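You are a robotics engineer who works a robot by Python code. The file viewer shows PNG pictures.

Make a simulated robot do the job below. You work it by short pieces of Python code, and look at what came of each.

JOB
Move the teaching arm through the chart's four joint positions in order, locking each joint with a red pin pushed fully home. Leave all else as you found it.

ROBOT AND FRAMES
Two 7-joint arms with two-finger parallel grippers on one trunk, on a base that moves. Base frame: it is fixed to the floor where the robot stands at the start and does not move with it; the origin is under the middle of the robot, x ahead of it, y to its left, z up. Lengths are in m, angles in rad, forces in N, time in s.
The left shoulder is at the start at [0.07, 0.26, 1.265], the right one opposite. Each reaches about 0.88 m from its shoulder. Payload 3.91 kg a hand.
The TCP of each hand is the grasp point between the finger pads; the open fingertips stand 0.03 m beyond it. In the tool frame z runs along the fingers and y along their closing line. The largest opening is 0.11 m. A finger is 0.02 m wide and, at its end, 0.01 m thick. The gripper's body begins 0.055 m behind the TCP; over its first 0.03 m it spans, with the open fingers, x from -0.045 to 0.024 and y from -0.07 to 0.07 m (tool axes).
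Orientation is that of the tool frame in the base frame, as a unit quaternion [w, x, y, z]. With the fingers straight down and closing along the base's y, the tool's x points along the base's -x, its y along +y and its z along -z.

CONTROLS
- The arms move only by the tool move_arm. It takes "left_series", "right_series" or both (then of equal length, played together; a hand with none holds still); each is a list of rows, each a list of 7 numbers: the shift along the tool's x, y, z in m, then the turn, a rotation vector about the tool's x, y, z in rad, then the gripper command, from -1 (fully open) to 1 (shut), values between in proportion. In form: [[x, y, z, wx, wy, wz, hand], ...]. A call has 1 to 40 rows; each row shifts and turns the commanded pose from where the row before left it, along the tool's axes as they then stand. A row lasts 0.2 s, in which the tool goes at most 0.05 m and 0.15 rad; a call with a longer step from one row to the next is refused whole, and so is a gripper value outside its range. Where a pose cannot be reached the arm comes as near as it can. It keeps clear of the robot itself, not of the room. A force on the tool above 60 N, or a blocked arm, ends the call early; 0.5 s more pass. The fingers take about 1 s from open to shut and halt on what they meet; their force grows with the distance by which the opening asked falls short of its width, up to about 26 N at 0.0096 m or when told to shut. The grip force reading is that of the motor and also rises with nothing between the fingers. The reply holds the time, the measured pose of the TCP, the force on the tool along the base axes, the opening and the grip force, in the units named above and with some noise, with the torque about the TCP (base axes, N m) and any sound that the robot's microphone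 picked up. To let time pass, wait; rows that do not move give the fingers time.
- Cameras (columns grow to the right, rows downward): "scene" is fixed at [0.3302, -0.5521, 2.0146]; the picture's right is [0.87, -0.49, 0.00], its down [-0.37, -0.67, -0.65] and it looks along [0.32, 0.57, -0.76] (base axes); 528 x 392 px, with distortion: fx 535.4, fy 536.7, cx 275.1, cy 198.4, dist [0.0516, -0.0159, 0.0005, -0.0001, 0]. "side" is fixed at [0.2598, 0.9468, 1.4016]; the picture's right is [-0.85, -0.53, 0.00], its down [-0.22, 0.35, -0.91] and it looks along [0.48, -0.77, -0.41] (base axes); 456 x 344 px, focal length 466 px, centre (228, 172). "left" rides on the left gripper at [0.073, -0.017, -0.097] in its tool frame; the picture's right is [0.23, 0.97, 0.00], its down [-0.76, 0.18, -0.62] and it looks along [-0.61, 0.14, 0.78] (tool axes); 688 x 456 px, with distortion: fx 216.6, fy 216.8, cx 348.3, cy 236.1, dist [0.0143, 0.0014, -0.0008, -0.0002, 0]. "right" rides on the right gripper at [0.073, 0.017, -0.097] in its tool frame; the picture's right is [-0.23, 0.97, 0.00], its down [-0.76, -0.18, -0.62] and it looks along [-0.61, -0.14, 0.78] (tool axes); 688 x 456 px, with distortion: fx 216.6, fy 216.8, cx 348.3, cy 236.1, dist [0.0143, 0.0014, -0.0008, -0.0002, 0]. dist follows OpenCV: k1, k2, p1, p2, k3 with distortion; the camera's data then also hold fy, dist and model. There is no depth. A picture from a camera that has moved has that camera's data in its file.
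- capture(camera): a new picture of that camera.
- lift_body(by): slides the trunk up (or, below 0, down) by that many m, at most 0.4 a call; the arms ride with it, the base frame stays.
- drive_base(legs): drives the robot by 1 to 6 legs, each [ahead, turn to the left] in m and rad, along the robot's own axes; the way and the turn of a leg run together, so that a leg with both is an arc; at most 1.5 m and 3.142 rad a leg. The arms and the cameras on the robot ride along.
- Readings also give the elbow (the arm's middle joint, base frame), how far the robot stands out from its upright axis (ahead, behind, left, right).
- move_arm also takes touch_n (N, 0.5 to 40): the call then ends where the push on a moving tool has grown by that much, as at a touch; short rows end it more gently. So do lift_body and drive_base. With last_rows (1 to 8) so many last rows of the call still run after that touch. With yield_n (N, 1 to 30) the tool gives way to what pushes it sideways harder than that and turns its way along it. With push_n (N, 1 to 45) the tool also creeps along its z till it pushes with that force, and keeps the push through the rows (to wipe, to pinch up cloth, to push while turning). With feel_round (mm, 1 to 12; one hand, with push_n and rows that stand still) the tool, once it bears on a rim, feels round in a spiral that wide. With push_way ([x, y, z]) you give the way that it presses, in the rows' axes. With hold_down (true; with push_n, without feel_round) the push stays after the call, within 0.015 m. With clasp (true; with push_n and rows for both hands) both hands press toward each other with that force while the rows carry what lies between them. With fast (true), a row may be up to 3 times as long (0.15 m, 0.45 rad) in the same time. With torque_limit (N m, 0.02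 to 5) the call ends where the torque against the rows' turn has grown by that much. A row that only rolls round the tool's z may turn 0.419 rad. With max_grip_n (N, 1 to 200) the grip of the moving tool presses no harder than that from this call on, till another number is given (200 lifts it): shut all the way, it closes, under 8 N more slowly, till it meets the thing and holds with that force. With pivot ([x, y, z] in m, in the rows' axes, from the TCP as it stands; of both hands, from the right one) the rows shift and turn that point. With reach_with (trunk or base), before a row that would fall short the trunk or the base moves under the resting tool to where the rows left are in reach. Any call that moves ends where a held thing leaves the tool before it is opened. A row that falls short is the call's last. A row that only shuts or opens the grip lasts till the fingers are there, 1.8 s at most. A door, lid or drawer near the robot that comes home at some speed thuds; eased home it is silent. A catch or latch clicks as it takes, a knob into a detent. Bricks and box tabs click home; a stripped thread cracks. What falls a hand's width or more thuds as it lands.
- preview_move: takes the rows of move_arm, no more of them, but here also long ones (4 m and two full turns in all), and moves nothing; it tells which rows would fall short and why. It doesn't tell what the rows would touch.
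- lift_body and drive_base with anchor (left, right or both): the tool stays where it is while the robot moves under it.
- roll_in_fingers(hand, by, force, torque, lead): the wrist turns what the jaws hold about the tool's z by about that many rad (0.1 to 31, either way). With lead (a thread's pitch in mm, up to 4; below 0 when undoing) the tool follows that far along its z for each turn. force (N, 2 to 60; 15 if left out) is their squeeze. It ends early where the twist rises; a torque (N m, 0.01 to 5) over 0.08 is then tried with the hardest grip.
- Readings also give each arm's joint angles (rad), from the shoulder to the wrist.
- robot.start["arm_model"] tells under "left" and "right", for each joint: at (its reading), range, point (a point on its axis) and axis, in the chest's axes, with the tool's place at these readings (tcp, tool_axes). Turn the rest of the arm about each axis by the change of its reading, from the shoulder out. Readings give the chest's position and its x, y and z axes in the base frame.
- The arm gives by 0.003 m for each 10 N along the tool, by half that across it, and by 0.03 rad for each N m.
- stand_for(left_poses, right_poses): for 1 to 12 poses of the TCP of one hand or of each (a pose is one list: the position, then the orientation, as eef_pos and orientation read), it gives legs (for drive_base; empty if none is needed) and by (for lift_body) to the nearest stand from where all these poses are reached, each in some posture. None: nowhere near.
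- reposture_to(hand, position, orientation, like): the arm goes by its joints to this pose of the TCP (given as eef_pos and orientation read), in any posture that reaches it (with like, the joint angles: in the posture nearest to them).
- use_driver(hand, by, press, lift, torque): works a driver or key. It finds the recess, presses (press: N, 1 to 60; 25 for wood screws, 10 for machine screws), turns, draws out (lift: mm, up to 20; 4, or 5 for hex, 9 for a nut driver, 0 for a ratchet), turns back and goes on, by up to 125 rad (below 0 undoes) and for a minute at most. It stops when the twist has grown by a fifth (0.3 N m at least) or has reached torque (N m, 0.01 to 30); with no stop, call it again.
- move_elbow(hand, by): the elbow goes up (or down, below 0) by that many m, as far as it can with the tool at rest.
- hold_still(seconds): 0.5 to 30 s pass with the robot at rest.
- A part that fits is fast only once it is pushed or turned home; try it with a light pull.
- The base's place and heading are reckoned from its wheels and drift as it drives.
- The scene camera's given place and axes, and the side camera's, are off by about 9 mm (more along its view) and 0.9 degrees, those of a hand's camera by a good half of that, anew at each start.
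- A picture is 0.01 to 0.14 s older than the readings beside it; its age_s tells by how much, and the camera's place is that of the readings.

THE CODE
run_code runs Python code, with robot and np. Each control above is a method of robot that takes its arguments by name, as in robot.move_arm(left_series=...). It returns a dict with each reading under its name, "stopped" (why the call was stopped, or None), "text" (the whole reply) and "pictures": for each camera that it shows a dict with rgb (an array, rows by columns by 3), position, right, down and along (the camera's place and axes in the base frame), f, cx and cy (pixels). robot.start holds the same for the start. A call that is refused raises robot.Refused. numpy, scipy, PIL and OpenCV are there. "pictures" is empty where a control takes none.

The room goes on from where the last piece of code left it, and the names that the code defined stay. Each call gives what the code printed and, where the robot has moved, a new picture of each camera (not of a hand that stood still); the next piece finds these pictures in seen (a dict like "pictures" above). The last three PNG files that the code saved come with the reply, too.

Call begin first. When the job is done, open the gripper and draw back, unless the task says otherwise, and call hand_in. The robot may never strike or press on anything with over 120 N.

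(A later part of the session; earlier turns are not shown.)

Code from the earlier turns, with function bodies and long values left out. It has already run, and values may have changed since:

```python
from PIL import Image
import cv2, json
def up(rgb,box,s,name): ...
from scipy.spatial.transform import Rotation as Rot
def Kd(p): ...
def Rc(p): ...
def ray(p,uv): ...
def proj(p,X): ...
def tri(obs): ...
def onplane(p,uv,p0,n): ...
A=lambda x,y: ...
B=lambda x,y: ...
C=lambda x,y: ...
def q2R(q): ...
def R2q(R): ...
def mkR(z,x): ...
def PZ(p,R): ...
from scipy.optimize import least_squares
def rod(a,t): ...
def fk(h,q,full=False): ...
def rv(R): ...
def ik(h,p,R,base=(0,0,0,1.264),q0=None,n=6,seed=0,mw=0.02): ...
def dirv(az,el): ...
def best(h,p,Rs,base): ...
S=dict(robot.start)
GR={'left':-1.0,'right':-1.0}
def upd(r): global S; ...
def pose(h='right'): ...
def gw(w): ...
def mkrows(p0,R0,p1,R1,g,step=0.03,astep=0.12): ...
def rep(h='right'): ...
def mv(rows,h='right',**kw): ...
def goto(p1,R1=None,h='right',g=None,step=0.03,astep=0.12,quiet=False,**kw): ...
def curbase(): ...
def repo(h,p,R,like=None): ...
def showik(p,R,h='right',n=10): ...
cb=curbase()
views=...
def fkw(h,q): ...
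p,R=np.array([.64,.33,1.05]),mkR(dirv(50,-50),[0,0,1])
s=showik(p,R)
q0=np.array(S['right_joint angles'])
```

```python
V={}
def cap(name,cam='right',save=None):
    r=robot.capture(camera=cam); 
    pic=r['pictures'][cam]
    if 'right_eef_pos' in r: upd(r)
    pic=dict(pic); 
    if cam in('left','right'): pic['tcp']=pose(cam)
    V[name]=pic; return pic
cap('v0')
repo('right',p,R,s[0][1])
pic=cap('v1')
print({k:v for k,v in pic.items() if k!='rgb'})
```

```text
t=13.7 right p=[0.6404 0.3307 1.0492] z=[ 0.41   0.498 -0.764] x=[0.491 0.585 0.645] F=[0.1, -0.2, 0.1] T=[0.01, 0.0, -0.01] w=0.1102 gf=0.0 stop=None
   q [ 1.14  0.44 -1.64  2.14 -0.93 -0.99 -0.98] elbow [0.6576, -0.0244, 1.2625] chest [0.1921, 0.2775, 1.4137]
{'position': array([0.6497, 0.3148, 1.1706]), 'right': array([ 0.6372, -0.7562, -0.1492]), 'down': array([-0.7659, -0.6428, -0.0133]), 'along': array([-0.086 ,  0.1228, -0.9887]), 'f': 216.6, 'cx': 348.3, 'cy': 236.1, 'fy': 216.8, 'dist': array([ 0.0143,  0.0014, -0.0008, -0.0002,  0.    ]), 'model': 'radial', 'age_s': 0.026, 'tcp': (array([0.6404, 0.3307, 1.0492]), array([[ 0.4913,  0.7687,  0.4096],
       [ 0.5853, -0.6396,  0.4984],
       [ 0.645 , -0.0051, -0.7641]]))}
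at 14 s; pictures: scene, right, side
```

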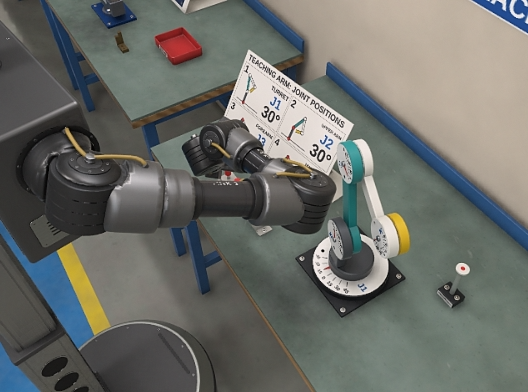

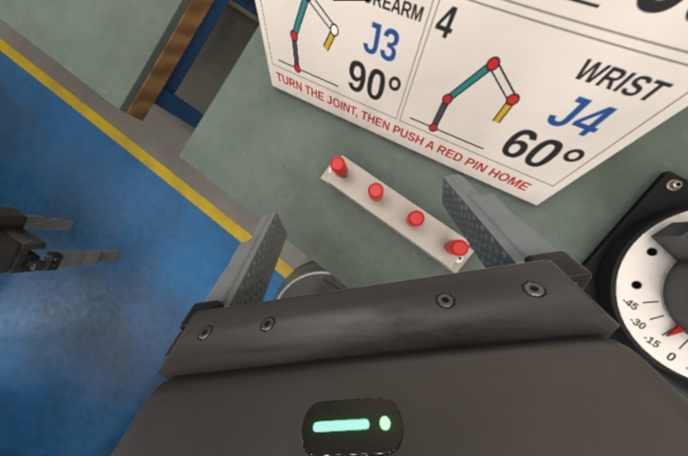

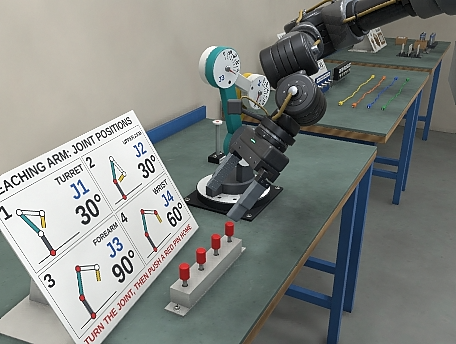

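```python
def segd(p,a,b):
    t=np.clip((p-a)@(b-a)/((b-a)@(b-a)),0,1);return np.linalg.norm(p-a-t*(b-a))
OB=[(np.array([.84,.06,1.195]),.055),(np.array([.85,-.085,1.11]),.055),(np.array([.82,.02,1.0]),.055),(np.array([.83,.04,1.1]),.03)]
def clr(q=None):
    q=np.array(S['right_joint angles']) if q is None else q
    p,R,pts=fkw('right',q);o={}
    o['upper']=min(segd(c,pts[1],pts[3])-r for c,r in OB)-.05
    o['elbow']=min(np.linalg.norm(c-pts[3])-r for c,r in OB)-.085
    o['fore']=min(segd(c,pts[3],pts[4])-r for c,r in OB)-.05
    o['wrist']=min(segd(c,pts[4],pts[6])-r for c,r in OB)-.06
    o['cam']=min(np.linalg.norm(c-(p+R@[.085,.017,-.105]))-r for c,r in OB)-.03
    return {k:round(float(v),3) for k,v in o.items()}
def sgo(p1,R1,lim=0.025,chunk=3,**kw):
    p0,R0=pose();rows=mkrows(p0,R0,p1,R1,GR['right'],.03,.12)
    pv=robot.preview_move(right_series=rows[:40])['text']
    if 'would fall short' in pv: print('PREVIEW',pv);return False
    c0=min(clr().values())
    for i in range(0,len(rows),chunk):
        r=mv(rows[i:i+chunk],**kw);c=clr()
        if r['stopped'] or (min(c.values())<lim and min(c.values())<c0): rep();print('HALT',c);return False
        c0=min(c.values())
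    p,R=pose();print('at',p,'err',((p-p1)*1000).round(1),np.degrees(rv(R@R1.T)).round(1),'q',np.round(S['right_joint angles'],2),'elb',S['right_elbow'],clr());return True
print(clr())
def roll(R,a): return R@rod([0,0,1],np.radians(a))
for i,(p,R) in enumerate([([.66,.36,1.0],mkR(dirv(50,-35),[0,0,1])),([.68,.38,1.02],mkR(dirv(45,-15),[0,0,1])),([.68,.33,1.0],roll(mkR(dirv(45,-25),[0,0,1]),25)),([.68,.27,1.0],roll(mkR(dirv(60,-30),[0,0,1]),0)),([.66,.27,.99],roll(mkR(dirv(30,-40),[0,0,1]),0))]):
    if not sgo(np.array(p),R): break
    cap(f'v{i+2}')
```

```text
{'upper': 0.109, 'elbow': 0.074, 'fore': 0.104, 'wrist': 0.166, 'cam': 0.234}
at [0.6591 0.3592 0.9995] err [-0.9 -0.8 -0.5] [-0.3 -0.3 -0. ] q [ 0.83  0.49 -1.74  1.95  0.25 -0.93 -2.13] elb [0.5962, -0.0593, 1.175] {'upper': 0.16, 'elbow': 0.125, 'fore': 0.159, 'wrist': 0.193, 'cam': 0.245}
at [0.6808 0.3792 1.0204] err [ 0.8 -0.8  0.4] [ 0.   0.3 -0.2] q [ 0.69  0.4  -1.77  1.81  0.84 -0.64 -2.52] elb [0.5594, -0.0355, 1.1311] {'upper': 0.19, 'elbow': 0.155, 'fore': 0.186, 'wrist': 0.228, 'cam': 0.245}
at [0.6797 0.3296 1.0012] err [-0.3 -0.4  1.2] [ 0.1 -0.2 -0.2] q [ 0.68  0.54 -1.7   1.91  0.64 -0.74 -2.  ] elb [0.5556, -0.0836, 1.1435] {'upper': 0.192, 'elbow': 0.157, 'fore': 0.191, 'wrist': 0.2, 'cam': 0.183}
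at [0.6808 0.272  1.0002] err [0.8 2.  0.2] [-0.  -0.   0.1] q [ 0.9   0.76 -1.83  1.97  0.25 -0.49 -2.15] elb [0.581, -0.1537, 1.2275] {'upper': 0.191, 'elbow': 0.156, 'fore': 0.152, 'wrist': 0.134, 'cam': 0.159}
at [0.6591 0.2692 0.9902] err [-0.9 -0.8  0.2] [0.1 0.2 0.2] q [ 0.71  0.56 -1.79  2.07  0.81 -1.18 -2.42] elb [0.5628, -0.0909, 1.1557] {'upper': 0.188, 'elbow': 0.153, 'fore': 0.188, 'wrist': 0.212, 'cam': 0.19}
at 21 s; pictures: scene, right, side
```

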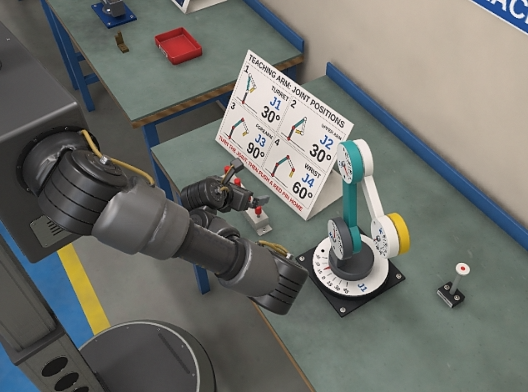

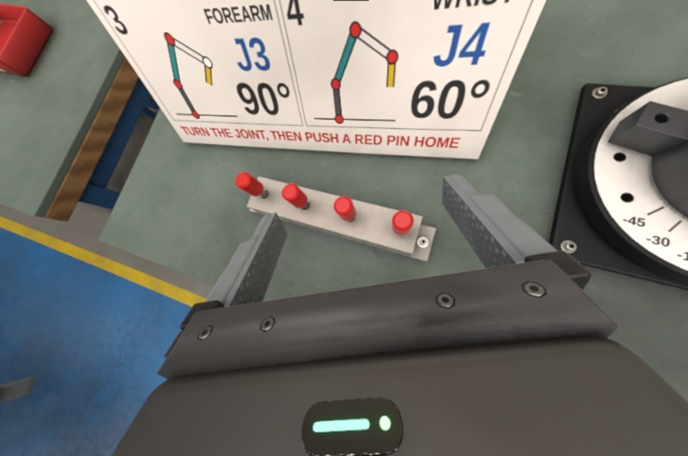

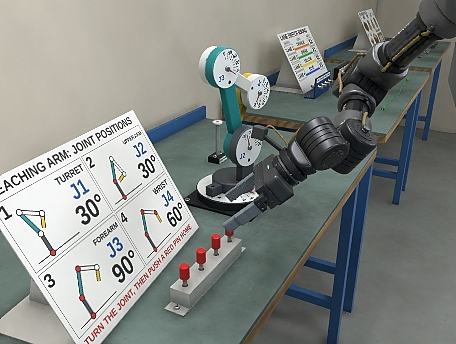

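```python
for i,(p,R) in enumerate([([.70,.17,.99],mkR(dirv(15,-40),[0,0,1])),([.69,.08,.98],mkR(dirv(15,-30),[0,0,1])),([.68,-.02,1.0],mkR(dirv(20,-15),[0,0,1])),([.70,-.1,1.02],mkR(dirv(35,-10),[0,0,1])),([.70,-.08,1.15],mkR(dirv(25,0),[0,0,1]))]):
    if not sgo(np.array(p),R): break
    cap(f'v{i+7}')
def sheet(names,fn,cols=2):
    ims=[V[n]['rgb'] for n in names if n in V]
    while len(ims)%cols: ims.append(ims[0]*0)
    Image.fromarray(np.vstack([np.hstack(ims[i:i+cols]) for i in range(0,len(ims),cols)])).save(fn)
sheet(['v7','v8','v9','v10'],'a.png');sheet(['v2','v3','v4','v5'],'b.png')
```

```text
at [0.7009 0.1703 0.9904] err [0.9 0.3 0.4] [-0.1  0.1  0.3] q [ 0.69  0.72 -1.76  2.08  0.97 -1.2  -2.4 ] elb [0.5477, -0.1458, 1.1746] {'upper': 0.211, 'elbow': 0.176, 'fore': 0.208, 'wrist': 0.148, 'cam': 0.111}
at [0.6891 0.0802 0.9801] err [-0.9  0.2  0.1] [-0.  -0.2 -0.2] q [ 0.58  0.9  -1.86  2.07  1.2  -0.81 -2.48] elb [0.5017, -0.209, 1.1904] {'upper': 0.269, 'elbow': 0.234, 'fore': 0.249, 'wrist': 0.135, 'cam': 0.121}
at [ 0.6791 -0.0212  1.0002] err [-0.9 -1.2  0.2] [0.1 0.  0.1] q [ 0.46  1.12 -1.88  1.94  1.24 -0.3  -2.29] elb [0.4565, -0.268, 1.2383] {'upper': 0.349, 'elbow': 0.314, 'fore': 0.305, 'wrist': 0.165, 'cam': 0.157}
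at [ 0.7    -0.1002  1.019 ] err [ 0.  -0.2 -1. ] [-0.2 -0.2 -0.1] q [ 0.52  1.3  -1.88  1.66  1.09  0.16 -1.95] elb [0.4448, -0.2999, 1.2946] {'upper': 0.391, 'elbow': 0.356, 'fore': 0.3, 'wrist': 0.168, 'cam': 0.144}
at [ 0.7007 -0.0805  1.1509] err [ 0.7 -0.5  0.9] [-0.1  0.1 -0.1] q [ 0.54  1.45 -1.79  2.11  1.2  -0.03 -2.18] elb [0.4224, -0.3243, 1.3449] {'upper': 0.434, 'elbow': 0.402, 'fore': 0.304, 'wrist': 0.166, 'cam': 0.19}
at 31 s; pictures: scene, right, side, a.png, b.png
```

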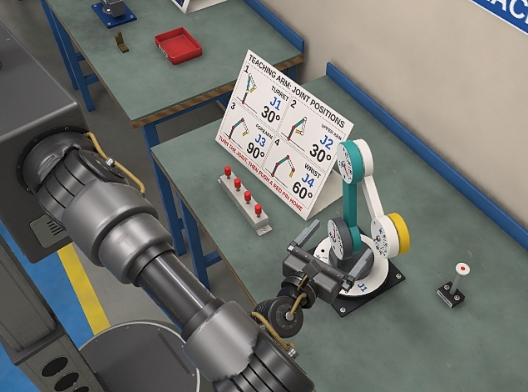

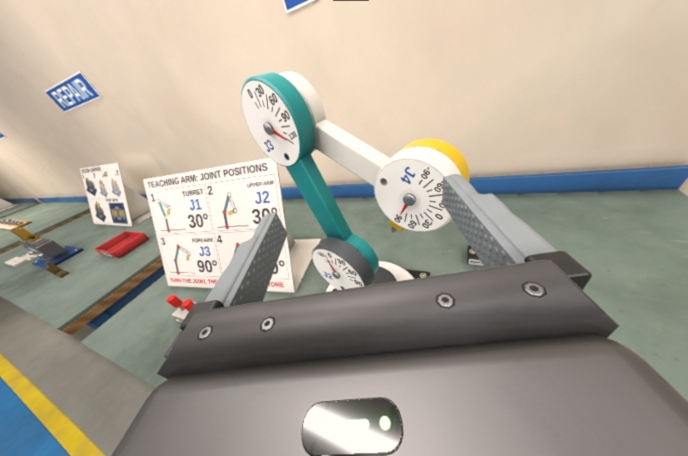

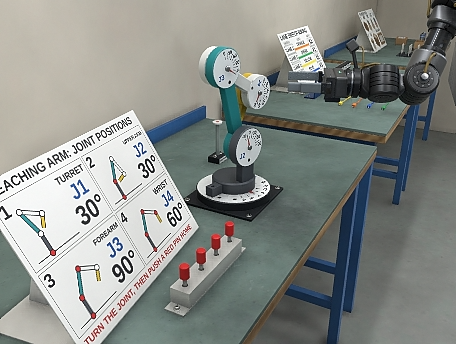

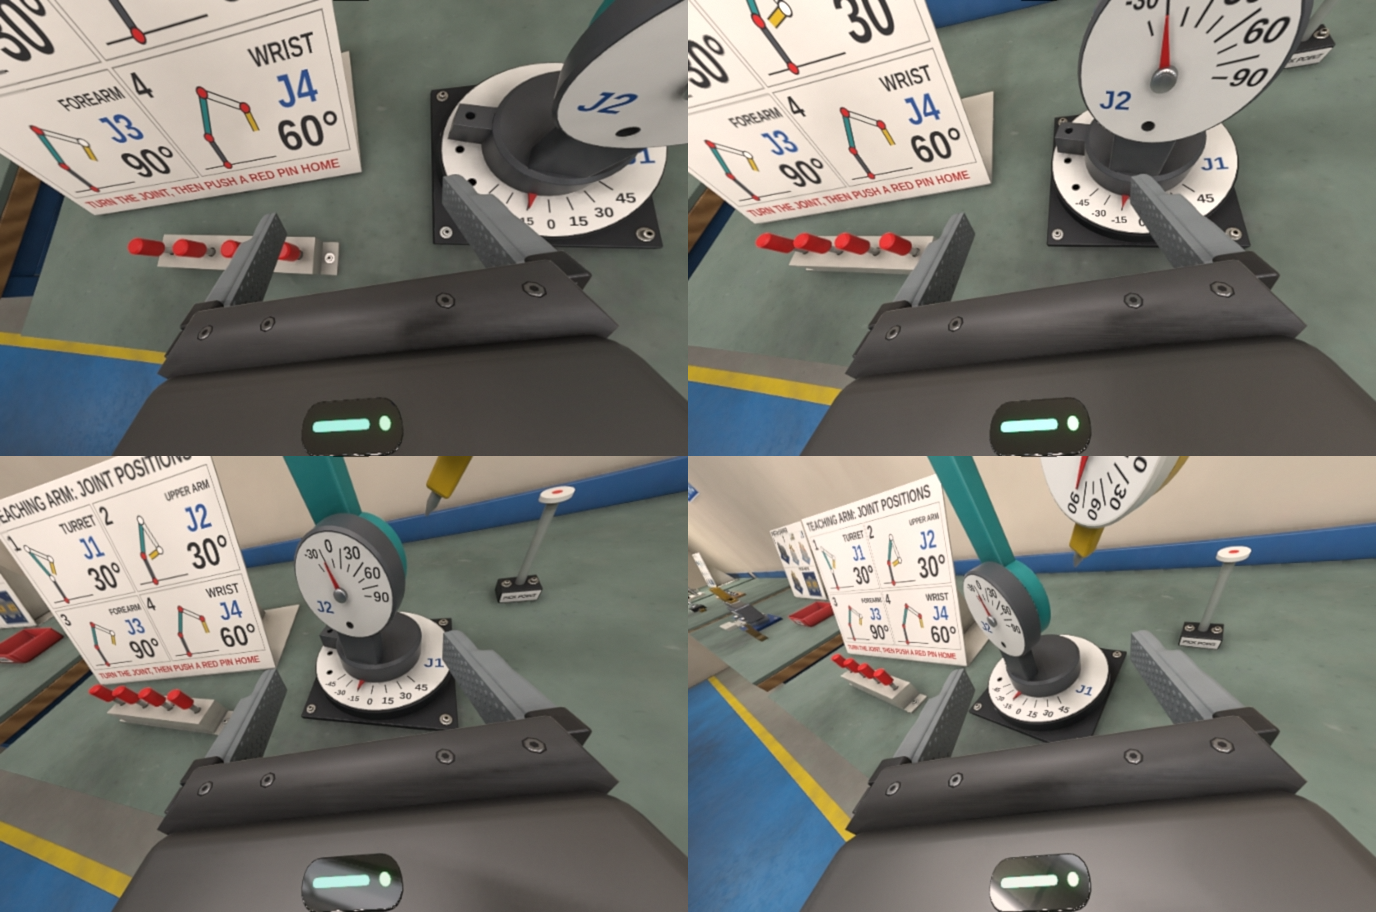

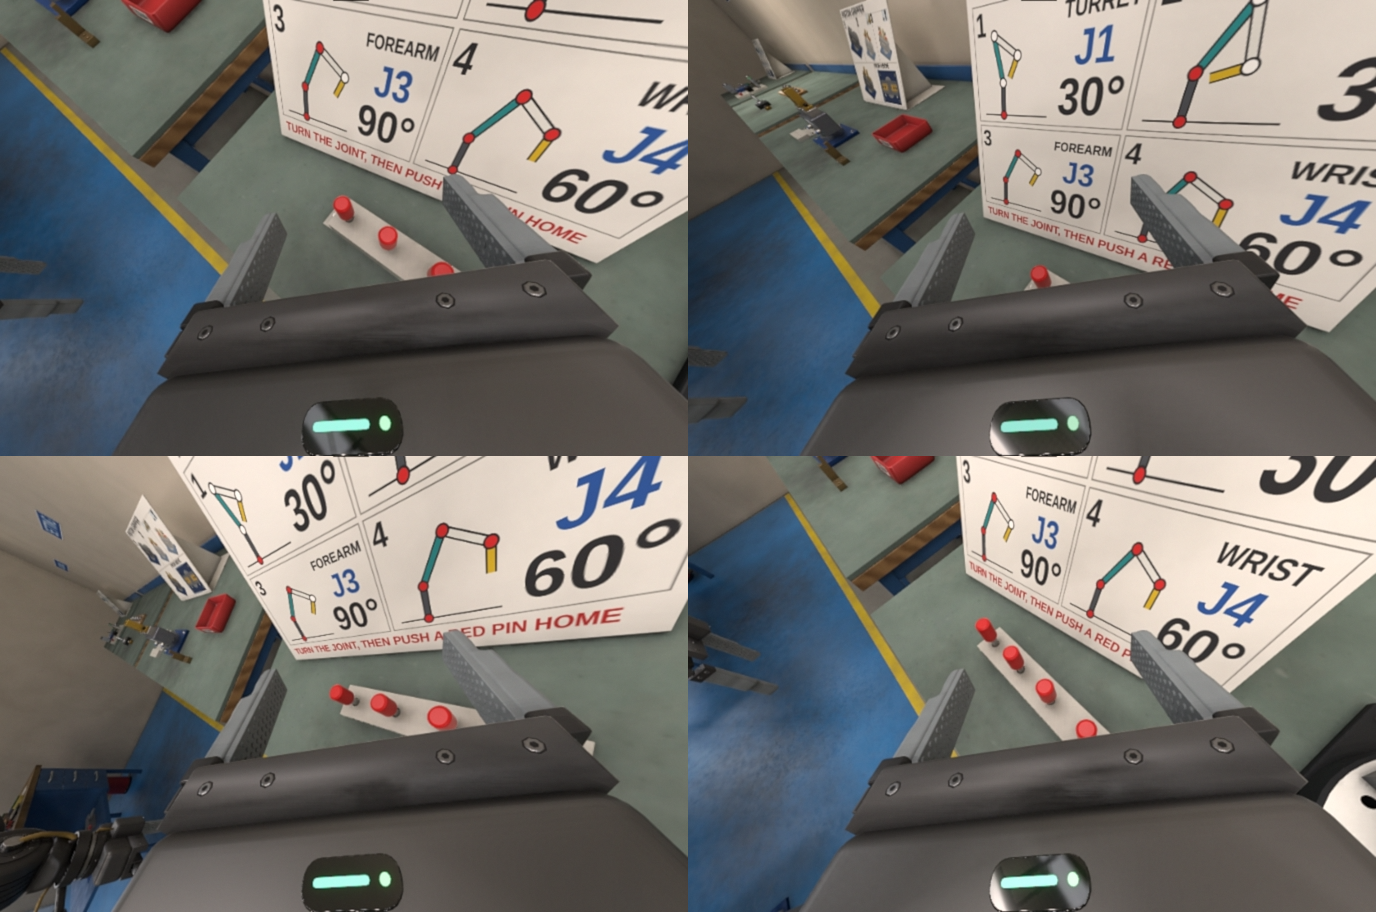

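```python
mask=np.full((456,688),255,np.uint8)
cv2.fillPoly(mask,[np.array([(100,456),(150,370),(175,305),(205,285),(240,235),(270,205),(295,220),(280,290),(470,262),(435,200),(440,168),(470,168),(560,245),(597,268),(600,295),(625,325),(688,380),(688,456)])],0)
mask[:6]=0
sift=cv2.SIFT_create(contrastThreshold=0.03)
FE={}
def feats(n):
    if n not in FE:
        g=cv2.cvtColor(V[n]['rgb'],cv2.COLOR_RGB2GRAY);g=cv2.resize(g,None,fx=2,fy=2,interpolation=cv2.INTER_CUBIC)
        k,d=sift.detectAndCompute(g,cv2.resize(mask,None,fx=2,fy=2,interpolation=cv2.INTER_NEAREST))
        xy=np.array([a.pt for a in k]);xy=(xy-0.25+.5)/2-.5
        sz=np.array([a.size for a in k])/2
        d=np.sqrt(d/d.sum(1,keepdims=True));FE[n]=(xy,d.astype(np.float32),sz)
    return FE[n]
def norm(p,uv):
    K,d=Kd(p);return cv2.undistortPoints(np.array(uv,float).reshape(-1,1,2),K,d)[:,0]
names=[f'v{i}' for i in range(1,12)]
M=[]
bf=cv2.BFMatcher()
for i,a in enumerate(names):
    for b in names[i+1:]:
        xa,da,sa=feats(a);xb,db,sb=feats(b)
        m=[x[0] for x in bf.knnMatch(da,db,k=2) if x[0].distance<.75*x[1].distance and sa[x[0].queryIdx]<8]
        if not m: continue
        ua=xa[[x.queryIdx for x in m]];ub=xb[[x.trainIdx for x in m]]
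        _,ix=np.unique(ua.round(1),axis=0,return_index=True);ua,ub=ua[ix],ub[ix]
        ra=np.c_[norm(V[a],ua),np.ones(len(ua))];rb=np.c_[norm(V[b],ub),np.ones(len(ua))]
        wa=ra@Rc(V[a]).T;wb=rb@Rc(V[b]).T;t=V[b]['position']-V[a]['position']
        wa/=np.linalg.norm(wa,axis=1)[:,None];wb/=np.linalg.norm(wb,axis=1)[:,None]
        nn=np.cross(t,wa);nn/=np.linalg.norm(nn,axis=1)[:,None];e=np.abs((nn*wb).sum(1))
        ok=e<.03
        if ok.sum()>=8: M.append((a,b,ra[ok],rb[ok]));print(a,b,ok.sum(),len(ok),np.median(e[ok]).round(4),end=' | ')
def res(x,per=True):
    dR=Rot.from_rotvec(x[:3]).as_matrix();o=[];cams={}
    for k,n in enumerate(names):
        e=x[6+6*k:12+6*k];R0=Rc(V[n])
        cams[n]=(V[n]['position']+R0@x[3:6]+e[3:],Rot.from_rotvec(e[:3]).as_matrix()@R0@dR)
    for a,b,ra,rb in M:
        wa=ra@cams[a][1].T;wb=rb@cams[b][1].T;t=cams[b][0]-cams[a][0]
        wa/=np.linalg.norm(wa,axis=1)[:,None];wb/=np.linalg.norm(wb,axis=1)[:,None]
        na=np.cross(t,wa);nb=np.cross(t,wb)
        o.append((na*wb).sum(1)/np.sqrt((na**2).sum(1)+(nb**2).sum(1))*216/0.3)
    e=x[6:].reshape(-1,6)
    o=np.concatenate(o);o=np.sign(o)*np.sqrt(2*np.log1p(o**2/2))
    return np.r_[o,(e[:,:3]/.001).ravel(),(e[:,3:]/.0003).ravel(),x[:3]/.01,x[3:6]/.005]
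r_=least_squares(res,np.zeros(6+6*len(names)),x_scale=0.001)
print();print(np.degrees(r_.x[:3]),r_.x[3:6]*1000,np.median(np.abs(r_.fun)),np.median(np.abs(res(r_.x*0))))
print(np.sqrt(np.diag(np.linalg.inv(r_.jac.T@r_.jac)))[:6]*1000)
print((r_.x[6:].reshape(-1,6)*1000).round(1))
```

```text
v1 v2 221 250 0.0036 | v1 v3 112 144 0.0034 | v1 v4 154 187 0.0107 | v1 v5 197 235 0.0073 | v1 v6 272 306 0.0038 | v1 v7 62 119 0.012 | v1 v8 43 108 0.0058 | v1 v9 26 63 0.0017 | v1 v10 8 28 0.0058 | v1 v11 8 24 0.0021 | v2 v3 170 198 0.0009 | v2 v4 210 222 0.015 | v2 v5 183 203 0.0027 | v2 v6 182 219 0.0079 | v2 v7 84 114 0.0141 | v2 v8 20 96 0.0076 | v2 v9 19 55 0.0031 | v2 v10 10 34 0.0056 | v2 v11 15 29 0.0012 | v3 v4 287 322 0.0167 | v3 v5 123 180 0.0016 | v3 v6 76 149 0.0104 | v3 v7 50 87 0.0113 | v3 v9 28 78 0.0027 | v3 v10 41 78 0.0029 | v3 v11 50 78 0.0012 | v4 v5 208 254 0.0104 | v4 v6 172 208 0.0036 | v4 v7 76 110 0.0022 | v4 v8 29 85 0.0017 | v4 v9 48 99 0.0042 | v4 v10 38 79 0.0038 | v4 v11 32 50 0.0044 | v5 v6 240 275 0.0062 | v5 v7 139 174 0.0165 | v5 v8 81 129 0.0109 | v5 v9 45 91 0.0058 | v5 v10 16 41 0.0048 | v5 v11 12 30 0.0028 | v6 v7 168 229 0.0047 | v6 v8 112 175 0.0033 | v6 v9 43 94 0.0015 | v6 v10 14 37 0.0018 | v6 v11 11 25 0.003 | v7 v8 290 317 0.0045 | v7 v9 89 138 0.0053 | v7 v10 37 61 0.0059 | v8 v9 131 178 0.0024 | v8 v10 60 100 0.0021 | v9 v10 238 307 0.0038 | v9 v11 64 130 0.0047 | v10 v11 111 175 0.0013 | 
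[ 0.187  -0.2477 -0.0521] [-7.3738 -1.5195 -0.1188] 0.3224556195272761 1.7207459600206638
[1.067  0.7351 0.8953 0.4315 0.4404 0.5037]
[[ 1.  -1.4 -1.2  0.7 -0.4  0.4]
 [ 3.6 -3.3  1.3 -0.6 -0.5 -0.5]
 [-1.1  2.8  0.1 -0.3  0.4 -0.3]
 [-1.3 -0.3  0.1  0.8  0.7 -0.4]
 [ 0.8 -1.9  1.  -0.6  0.2  0.1]
 [-0.  -0.5 -1.8 -0.3 -0.   0.1]
 [-0.   3.  -2.5  0.6 -0.5  0.5]
 [ 0.9 -0.1  0.5 -0.4  0.3 -0.2]
 [-2.4  2.   0.4  0.  -0.5  0. ]
 [ 0.8 -1.   1.5  0.5  0.   0.5]
 [-0.5  1.4  0.8 -0.6  0.3 -0.3]]
at 31 s; pictures: none, as the robot has not moved
```

```python
HE=r_.x[:6].copy()
def cal(p,e=np.zeros(6)):
    R0=Rc(p);R=Rot.from_rotvec(e[:3]).as_matrix()@R0@Rot.from_rotvec(HE[:3]).as_matrix()
    q=dict(p);q['position']=p['position']+R0@HE[3:]+e[3:];q['right'],q['down'],q['along']=R.T;return q
W={n:cal(V[n],r_.x[6+6*k:12+6*k]) for k,n in enumerate(names)}
# nominal camera in tool frame
Ts=[(V[n]['tcp'][1].T@(V[n]['position']-V[n]['tcp'][0]),V[n]['tcp'][1].T@Rc(V[n])) for n in names]
ct=np.mean([t[0] for t in Ts],0);cR=Rot.from_matrix([t[1] for t in Ts]).mean().as_matrix();print(ct,cR,np.std([t[0] for t in Ts],0))
CT0=dict(V['v1']);CT0['position']=ct;CT0['right'],CT0['down'],CT0['along']=cR.T
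CT=cal(CT0)
tips=np.array([[sx*.01,sy*.0551,.03] for sy in(-1,1) for sx in(-1,1)])
print(proj(CT0,tips),proj(CT,tips))
def zoom(p,box,s,fn,pts=None,grid=20):
    x0,y0,x1,y1=box;im=cv2.resize(p['rgb'][y0:y1,x0:x1],None,fx=s,fy=s,interpolation=cv2.INTER_CUBIC)
    f=lambda u,v:(int(round((u-x0+.5)*s-.5)),int(round((v-y0+.5)*s-.5)))
    if grid:
        for u in range(-(-x0//grid)*grid,x1,grid): cv2.line(im,(f(u,0)[0],0),(f(u,0)[0],8),(255,255,0),1);cv2.putText(im,str(u),(f(u,0)[0]-12,20),0,.4,(255,255,0),1)
        for v in range(-(-y0//grid)*grid,y1,grid): cv2.line(im,(0,f(0,v)[1]),(8,f(0,v)[1]),(255,255,0),1);cv2.putText(im,str(v),(10,f(0,v)[1]+4),0,.4,(255,255,0),1)
    if pts is not None:
        for u,v in np.reshape(pts,(-1,2)):
            if abs(u)<5000 and abs(v)<5000: cv2.circle(im,f(u,v),2,(0,255,0),-1)
    if fn: Image.fromarray(im).save(fn)
    return im
zoom(W['v3'],(230,160,500,280),4,'a.png',proj(CT,tips))
zoom(W['v7'],(410,40,688,260),4,'b.png')
zoom(W['v9'],(280,30,480,290),4,'c.png')
```

```text
[ 0.0728  0.0171 -0.0966] [[-0.2273 -0.7614 -0.6071]
 [ 0.9738 -0.1783 -0.141 ]
 [-0.0008 -0.6232  0.782 ]] [0.0007 0.0008 0.0006]
[[278.0303 232.0797]
 [265.4583 209.2627]
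 [432.3129 201.9601]
 [432.651  173.6176]] [[289.1509 234.8128]
 [277.5249 212.2355]
 [444.5205 205.0075]
 [445.8798 176.8758]]
at 31 s; pictures: a.png, b.png, c.png
```

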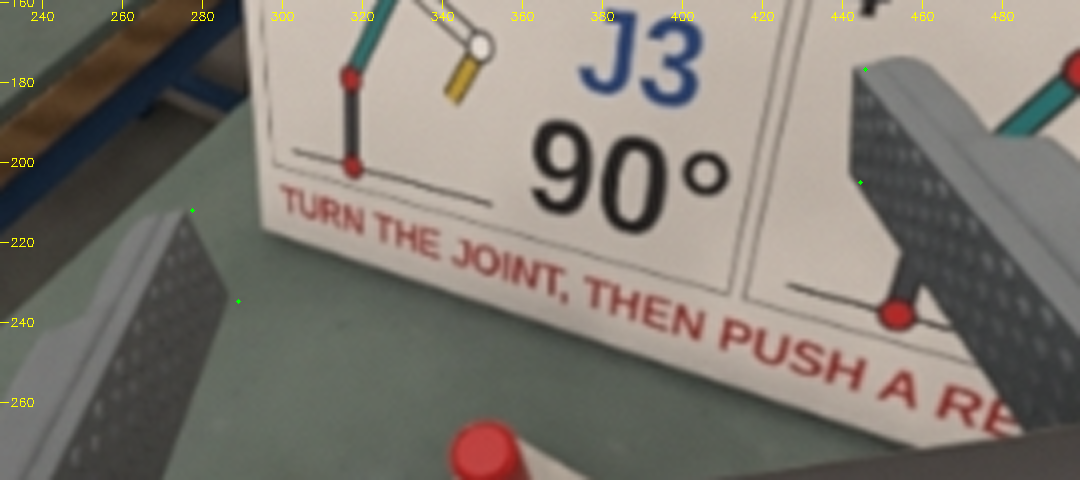

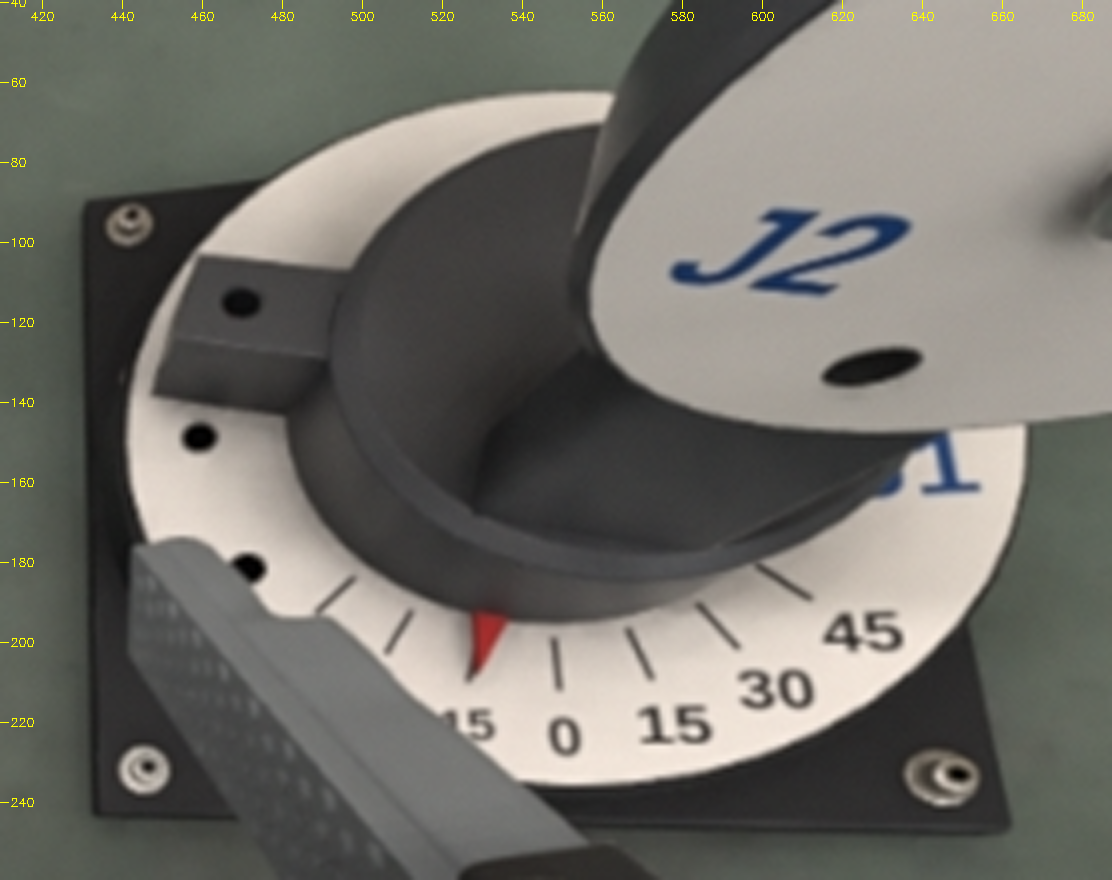

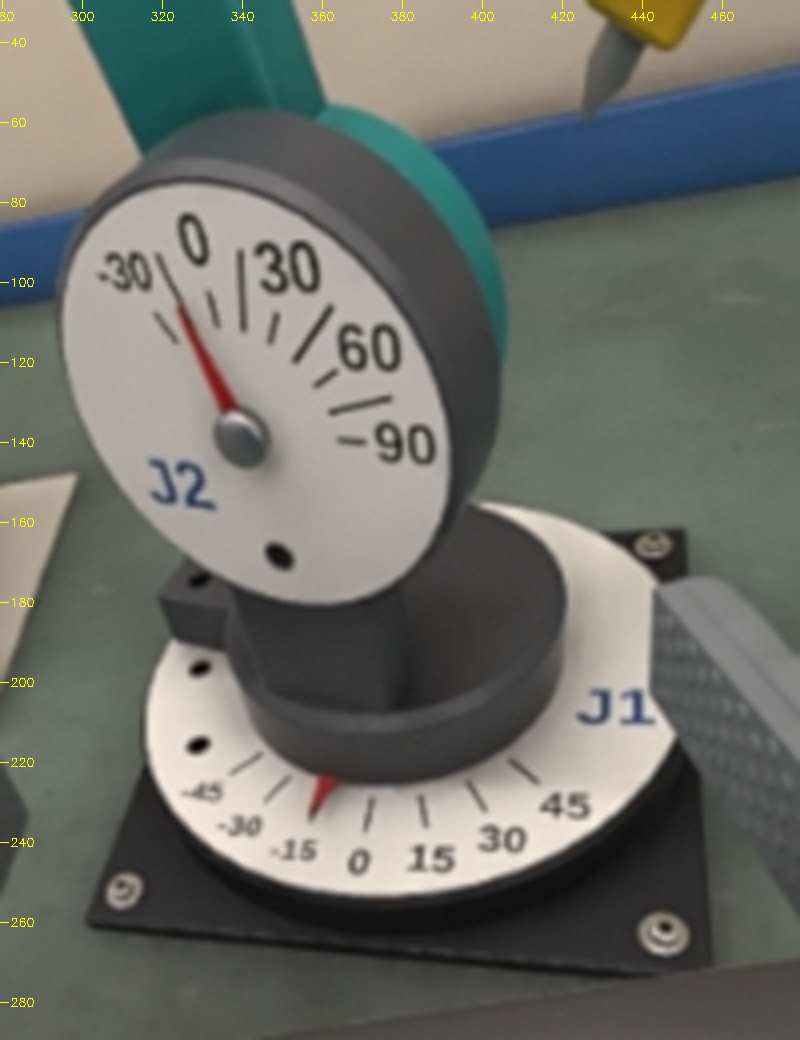

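```python
tipobs=np.array([(286.5,233.2),(275.5,213.0),(442.0,203.3),(442.6,176.0)])
def res2(x):
    global HE
    HE=x[:6];d=proj(cal(CT0),tips)-tipobs
    return np.r_[res(x),(d[0]+d[1])/2/.15,(d[2]+d[3])/2/.15]
r_=least_squares(res2,r_.x,x_scale=0.001);HE=r_.x[:6].copy()
print(np.degrees(HE[:3]),HE[3:]*1000,np.median(np.abs(r_.fun)),r_.fun[-4:]*.15)
W={n:cal(V[n],r_.x[6+6*k:12+6*k]) for k,n in enumerate(names)};CT=cal(CT0)
def dark(p,uv,rad=6):
    u,v=int(round(uv[0])),int(round(uv[1]));g=p['rgb'][v-rad:v+rad+1,u-rad:u+rad+1].astype(float).mean(2)
    lo=g[rad-2:rad+3,rad-2:rad+3].min();bd=np.median(np.r_[g[0],g[-1],g[:,0],g[:,-1]])
    n,l=cv2.connectedComponents((g<(lo+bd)/2).astype(np.uint8));c=np.unravel_index(g[rad-2:rad+3,rad-2:rad+3].argmin(),(5,5));m=l==l[c[0]+rad-2,c[1]+rad-2]
    m2=cv2.dilate(m.astype(np.uint8),np.ones((3,3)))>0
    w=np.clip((bd-g)/(bd-lo),0,1)*m2;yy,xx=np.mgrid[:g.shape[0],:g.shape[1]]
    return (u-rad+(w*xx).sum()/w.sum(),v-rad+(w*yy).sum()/w.sum())
def T(nm,obs,f=None,rad=6):
    o=[(W[n],(f(W[n],uv,rad) if f else uv)) for n,uv in obs.items()];X,e=tri(o);print(nm,X,e);return X
h0=T('hole0',{'v6':(619,157),'v7':(459,149),'v8':(388,149),'v9':(329,196)},dark,7)
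h30=T('hole30',{'v6':(627,197),'v8':(388,187),'v9':(329,216),'v10':(311,223)},dark,7)
hl=T('lug',{'v6':(661,118),'v7':(470,115),'v8':(381,130)},dark,7)
hj2=T('J2hole',{'v7':(627,131),'v8':(460,126),'v9':(349,168)},dark,15)
s1=T('sNL',{'v6':(569,246),'v7':(446,231),'v8':(370,234),'v9':(310,252)})
s2=T('sNR',{'v7':(648,233),'v8':(555,232),'v9':(445.5,262)})
s3=T('sFL',{'v6':(600,91),'v7':(442,94)})
c2=T('J2c',{'v8':(476,79),'v9':(340,139)})
def rect(p,o,ex,ey,half,pxmm=4):
    n=int(2*half*1000*pxmm);g=(np.arange(n)-(n-1)/2)/pxmm/1000
    X=np.array(o)+g[None,:,None]*np.array(ex)-g[:,None,None]*np.array(ey)
    uv=proj(p,X.reshape(-1,3)).reshape(n,n,2).astype(np.float32)
    return cv2.remap(p['rgb'],uv[...,0],uv[...,1],cv2.INTER_CUBIC)
zoom(W['v6'],(220,150,460,280),5,'a.png')
zoom(W['v8'],(50,210,290,290),5,'b.png')
zoom(W['v11'],(230,60,490,250),5,'c.png')
```

```text
[ 0.1639 -0.2342  0.0732] [-5.7559 -1.0166 -0.239 ] 0.32135967021086637 [ 0.0137 -0.2209  0.0895  0.253 ]
hole0 [0.8279 0.0857 0.8792] [0.0033, 0.0042, 0.0113, 0.0043]
hole30 [0.7874 0.0762 0.8787] [0.0002, 0.0001, 0.0004, 0.0004]
lug [0.8442 0.0879 0.9044] [0.0002, 0.0002, 0.0001]
J2hole [0.7804 0.0231 0.9656] [0.0002, 0.0001, 0.0002]
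sNL [0.7369 0.094  0.8584] [0.0001, 0.0009, 0.0012, 0.0008]
sNR [ 0.7474 -0.0802  0.863 ] [0.0024, 0.0037, 0.0017]
sFL [0.9109 0.1062 0.8587] [0.0003, 0.0003]
J2c [0.7779 0.0233 0.9991] [0.0001, 0.0001]
at 31 s; pictures: a.png, b.png, c.png
```

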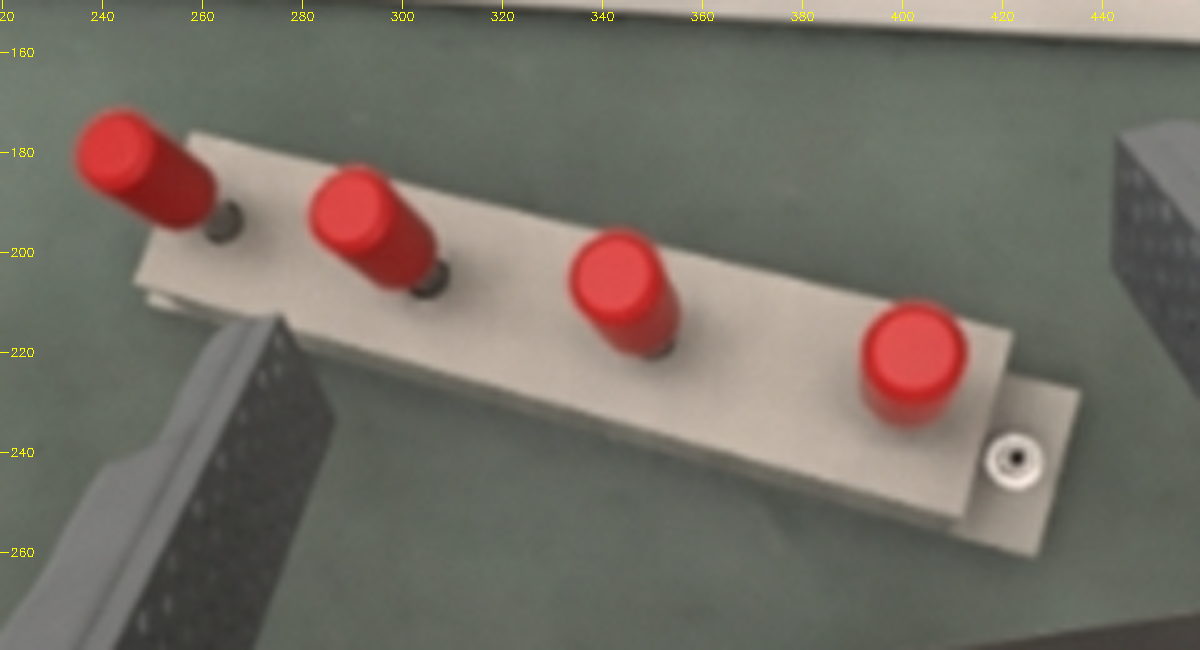

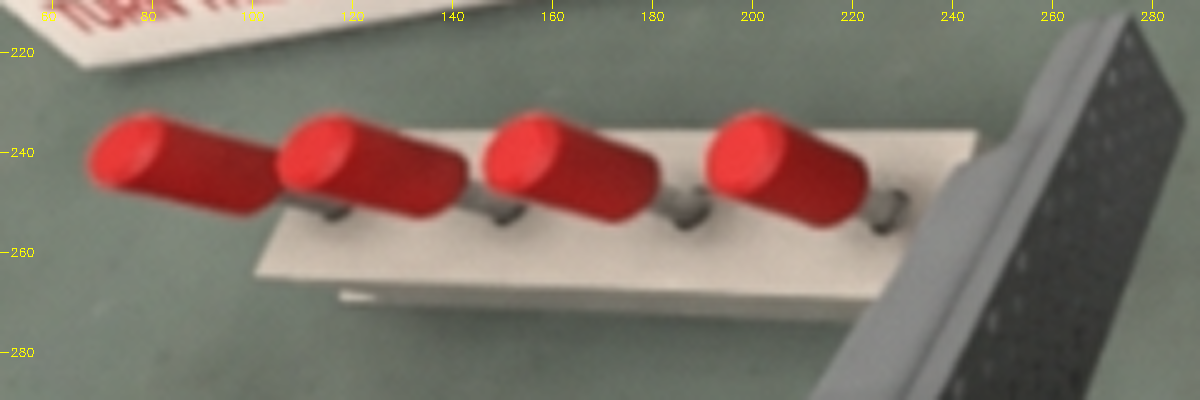

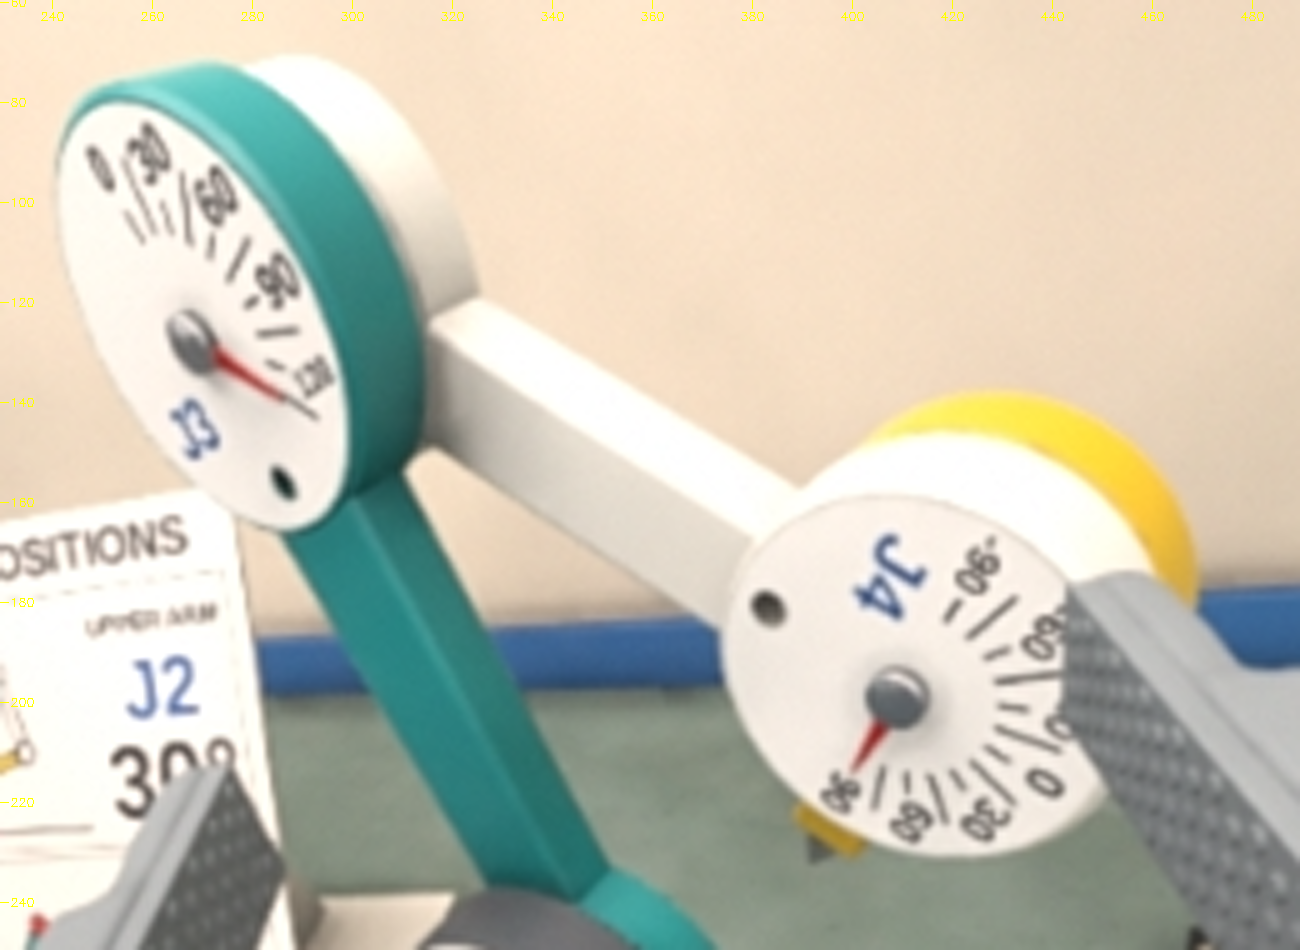

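```python
h0=T('hole0',{'v6':(619,157),'v7':(459,149),'v9':(329,196)},dark,6)
pins=[T('pinA',{'v6':(242.3,179.8),'v8':(74.6,239.6),'v1':(337.5,162.5),'v3':(351,271.5)}),
T('pinB',{'v6':(289.3,191.5),'v8':(113,240.2),'v1':(375.5,189.5),'v2':(388.5,235)}),
T('pinC',{'v6':(341.8,204.6),'v8':(153.6,240),'v1':(416,217)}),
T('pinD',{'v6':(402.4,220.2),'v8':(198.6,240.2),'v1':(459.5,247.5)})]
T('rackcornerA',{'v6':(246.5,206),'v8':(100.3,264.3)})
T('rackcornerD',{'v6':(421.8,215.8),'v8':(245,235.5)})
T('holeB',{'v6':(305,204.8),'v8':(150.5,250.5)})
a=rect(W['v9'],[.829,.0128,.8787],[0,-1,0],[1,0,0],.11,4);b=rect(W['v7'],[.829,.0128,.8787],[0,-1,0],[1,0,0],.11,4)
Image.fromarray(a).save('a.png');Image.fromarray(b).save('b.png')
```

```text
hole0 [0.8248 0.0889 0.8789] [0.0001, 0.0002, 0.0001]
pinA [0.6833 0.417  0.9241] [0.001, 0.0006, 0.0006, 0.001]
pinB [0.6864 0.3614 0.9243] [0.0004, 0.0004, 0.0007, 0.0008]
pinC [0.6903 0.3074 0.9241] [0.0002, 0.0002, 0.0004]
pinD [0.6936 0.2518 0.9244] [0.0003, 0.0001, 0.0002]
rackcornerA [0.6619 0.4316 0.8845] [0.0002, 0.0002]
rackcornerD [0.7149 0.2359 0.8843] [0.0002, 0.0002]
holeB [0.6859 0.3605 0.8862] [0.0, 0.0]
at 31 s; pictures: a.png, b.png
```

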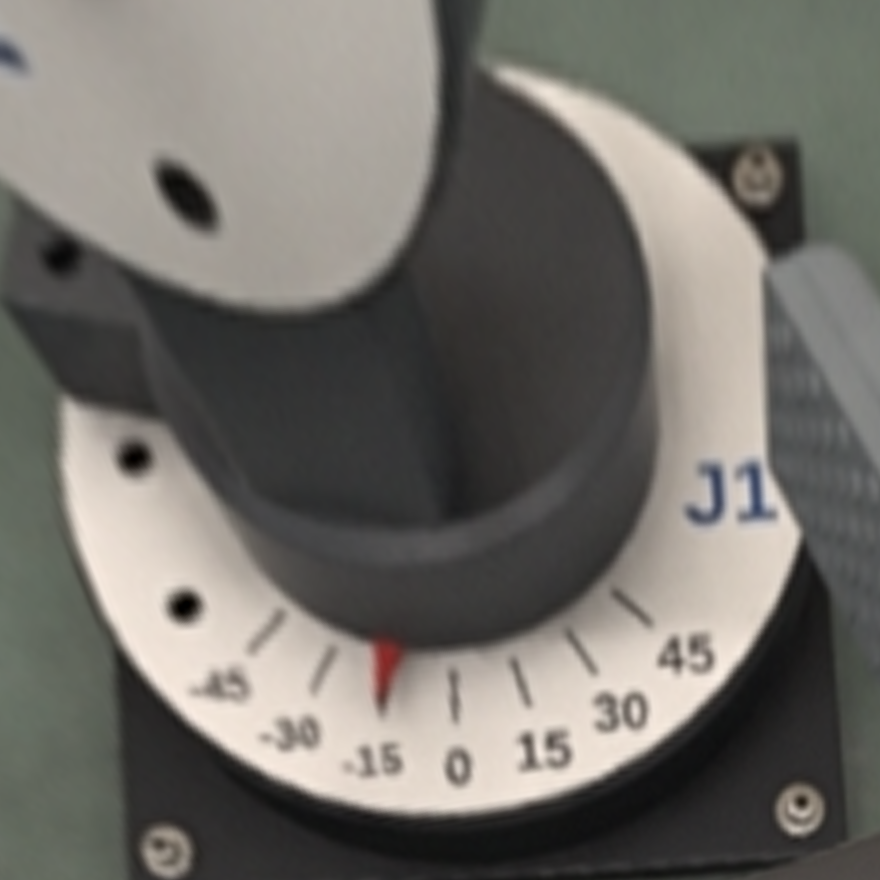

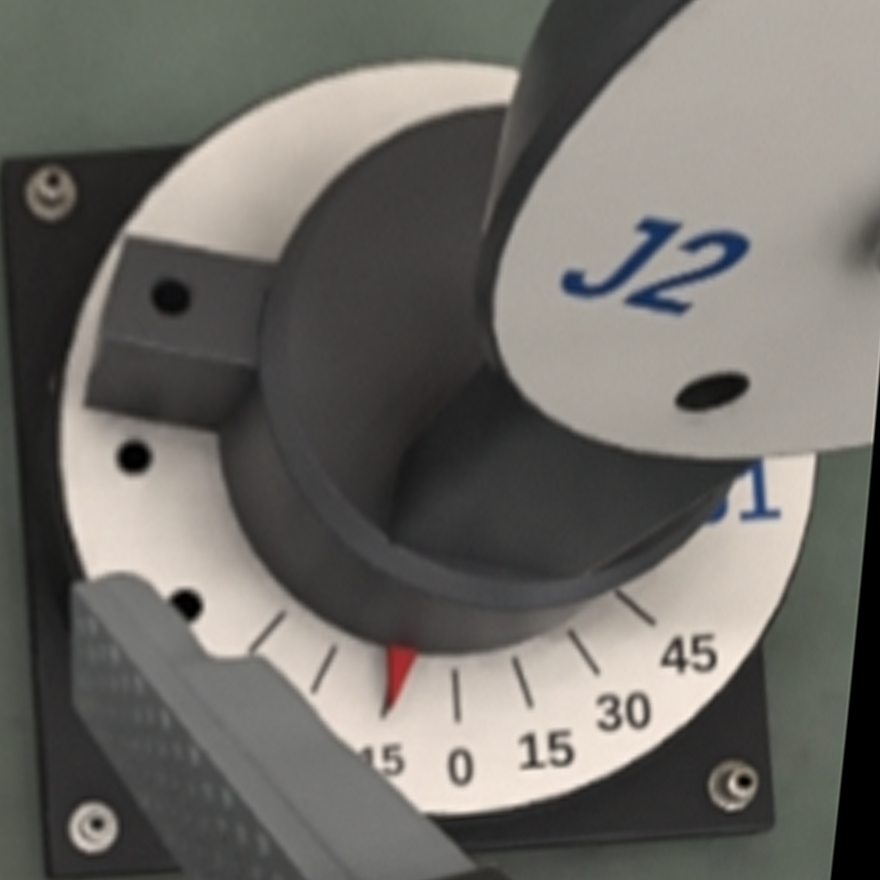

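```python
C1=np.array([.8295,.0132,0.]);YAW0=3.7;Z2=.9993;UP=np.array([0,0,1.])
def frame(j1):
    a=np.radians(YAW0+j1);return np.array([np.cos(a),np.sin(a),0]),np.array([np.sin(a),-np.cos(a),0])  # inward normal, u
L2,L3=.20,.17
def tm(j):
    n,u=frame(j[0]);d=lambda a:u*np.sin(np.radians(a))+UP*np.cos(np.radians(a))
    c2=C1+UP*Z2-n*.05;c3=c2+d(j[1])*L2+n*.025;c4=c3+d(j[1]+j[2])*L3+n*.025
    return dict(n=n,u=u,c2=c2,c3=c3,c4=c4,d2=d(j[1]),d3=d(j[1]+j[2]),d4=d(j[1]+j[2]+j[3]),h2=c2-UP*.034,h3=c3-d(j[1])*.034,h4=c4-d(j[1]+j[2])*.034)
def circ(c,n,r,k=36):
    a=np.cross(n,UP if abs(n[2])<.9 else [1,0,0]);a/=np.linalg.norm(a);b=np.cross(n,a);t=np.linspace(0,2*np.pi,k,endpoint=False)[:,None]
    return c+r*(a*np.cos(t)+b*np.sin(t))
def mpts(j):
    m=tm(j);return np.vstack([circ(m[k]+m['n']*o,m['n'],.045) for k in('c2','c3','c4') for o in (0,)]+[circ(m[k]+m['n']*.025,m['n'],.045,12) for k in('c2','c3','c4')]+[[m[k] for k in('c2','c3','c4','h2','h3','h4')]])
J=[-15,-15,135,90]
zoom(W['v11'],(230,60,490,300),4,'a.png',proj(W['v11'],mpts(J)))
zoom(W['v10'],(240,0,500,280),4,'b.png',proj(W['v10'],mpts(J)))
m=tm(J)
Image.fromarray(np.hstack([rect(W['v9'],m['c2']-UP*.03,m['u'],UP,.085,4),rect(W['v8'],m['c2']-UP*.03,m['u'],UP,.085,4)])).save('c.png')
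def b1(p,R,z=None):
    cb=curbase();s=ik('right',p,R,cb if z is None else (*cb[:3],z),n=4,q0=np.array([.7,.7,-1.7,2,.6,-1,-2.2]))
    return (s[0][0],s[0][1].round(2).tolist(),s[0][2].round(2).tolist()) if s else None
for j1 in(-15,30):
  for el in (0,-20,-35):
    m=tm([j1,0,0,0]);R=mkR(dirv(YAW0+j1,el),UP);print('turn',j1,el,b1(m['c2']+m['n']*.012-R[:,2]*.025,R))
for az in(-15,-30,-45):
  for el in(-20,-30,-45):
    R=mkR(dirv(az,el),UP);print('pin',az,el,b1(np.array([.787,.076,.95])-R[:,2]*.018,R))
```

```text
turn -15 0 (0.16, [-0.04, 0.4, -0.65, 1.67, 1.05, -0.17, -2.84], [0.35, -0.09, 1.06])
turn -15 -20 (0.07, [0.04, 0.53, -0.73, 1.9, 1.09, -0.72, -2.93], [0.39, -0.12, 1.08])
turn -15 -35 (0.45, [0.96, 0.89, -2.01, 1.99, 1.02, -1.35, -1.98], [0.57, -0.19, 1.25])
turn 30 0 (0.68, [0.19, 1.0, -1.13, 1.48, 0.78, 0.28, -2.09], [0.43, -0.25, 1.19])
turn 30 -20 (0.77, [0.41, 1.2, -1.32, 1.74, 0.47, -0.07, -2.05], [0.46, -0.28, 1.26])
turn 30 -35 (0.67, [0.54, 1.26, -1.26, 1.85, 0.05, -0.26, -1.93], [0.47, -0.29, 1.29])
pin -15 -20 (0.06, [0.09, 0.32, -0.78, 1.66, 1.16, -0.59, -2.95], [0.39, -0.05, 1.05])
pin -15 -30 (0.45, [1.12, 0.61, -2.02, 1.79, -0.69, -1.56, -0.24], [0.63, -0.09, 1.26])
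pin -15 -45 (0.62, [0.72, 0.76, -1.28, 1.84, -0.64, -1.38, -0.85], [0.56, -0.16, 1.2])
pin -30 -20 (0.15, [0.88, 0.54, -1.72, 1.62, -0.61, -1.85, -0.38], [0.6, -0.07, 1.19])
pin -30 -30 (0.28, [0.87, 0.62, -1.68, 1.73, -0.24, -1.73, -0.78], [0.59, -0.1, 1.2])
pin -30 -45 (0.39, [0.58, 0.66, -1.22, 1.79, 0.18, -1.62, -1.5], [0.54, -0.13, 1.15])
pin -45 -20 (0.04, [0.82, 0.47, -1.64, 1.51, -0.19, -1.96, -0.72], [0.59, -0.05, 1.17])
pin -45 -30 (0.12, [0.76, 0.53, -1.48, 1.6, -0.08, -1.88, -0.93], [0.58, -0.08, 1.17])
pin -45 -45 (0.22, [0.59, 0.55, -1.15, 1.69, 0.14, -1.79, -1.35], [0.54, -0.09, 1.14])
at 31 s; pictures: a.png, b.png, c.png
```

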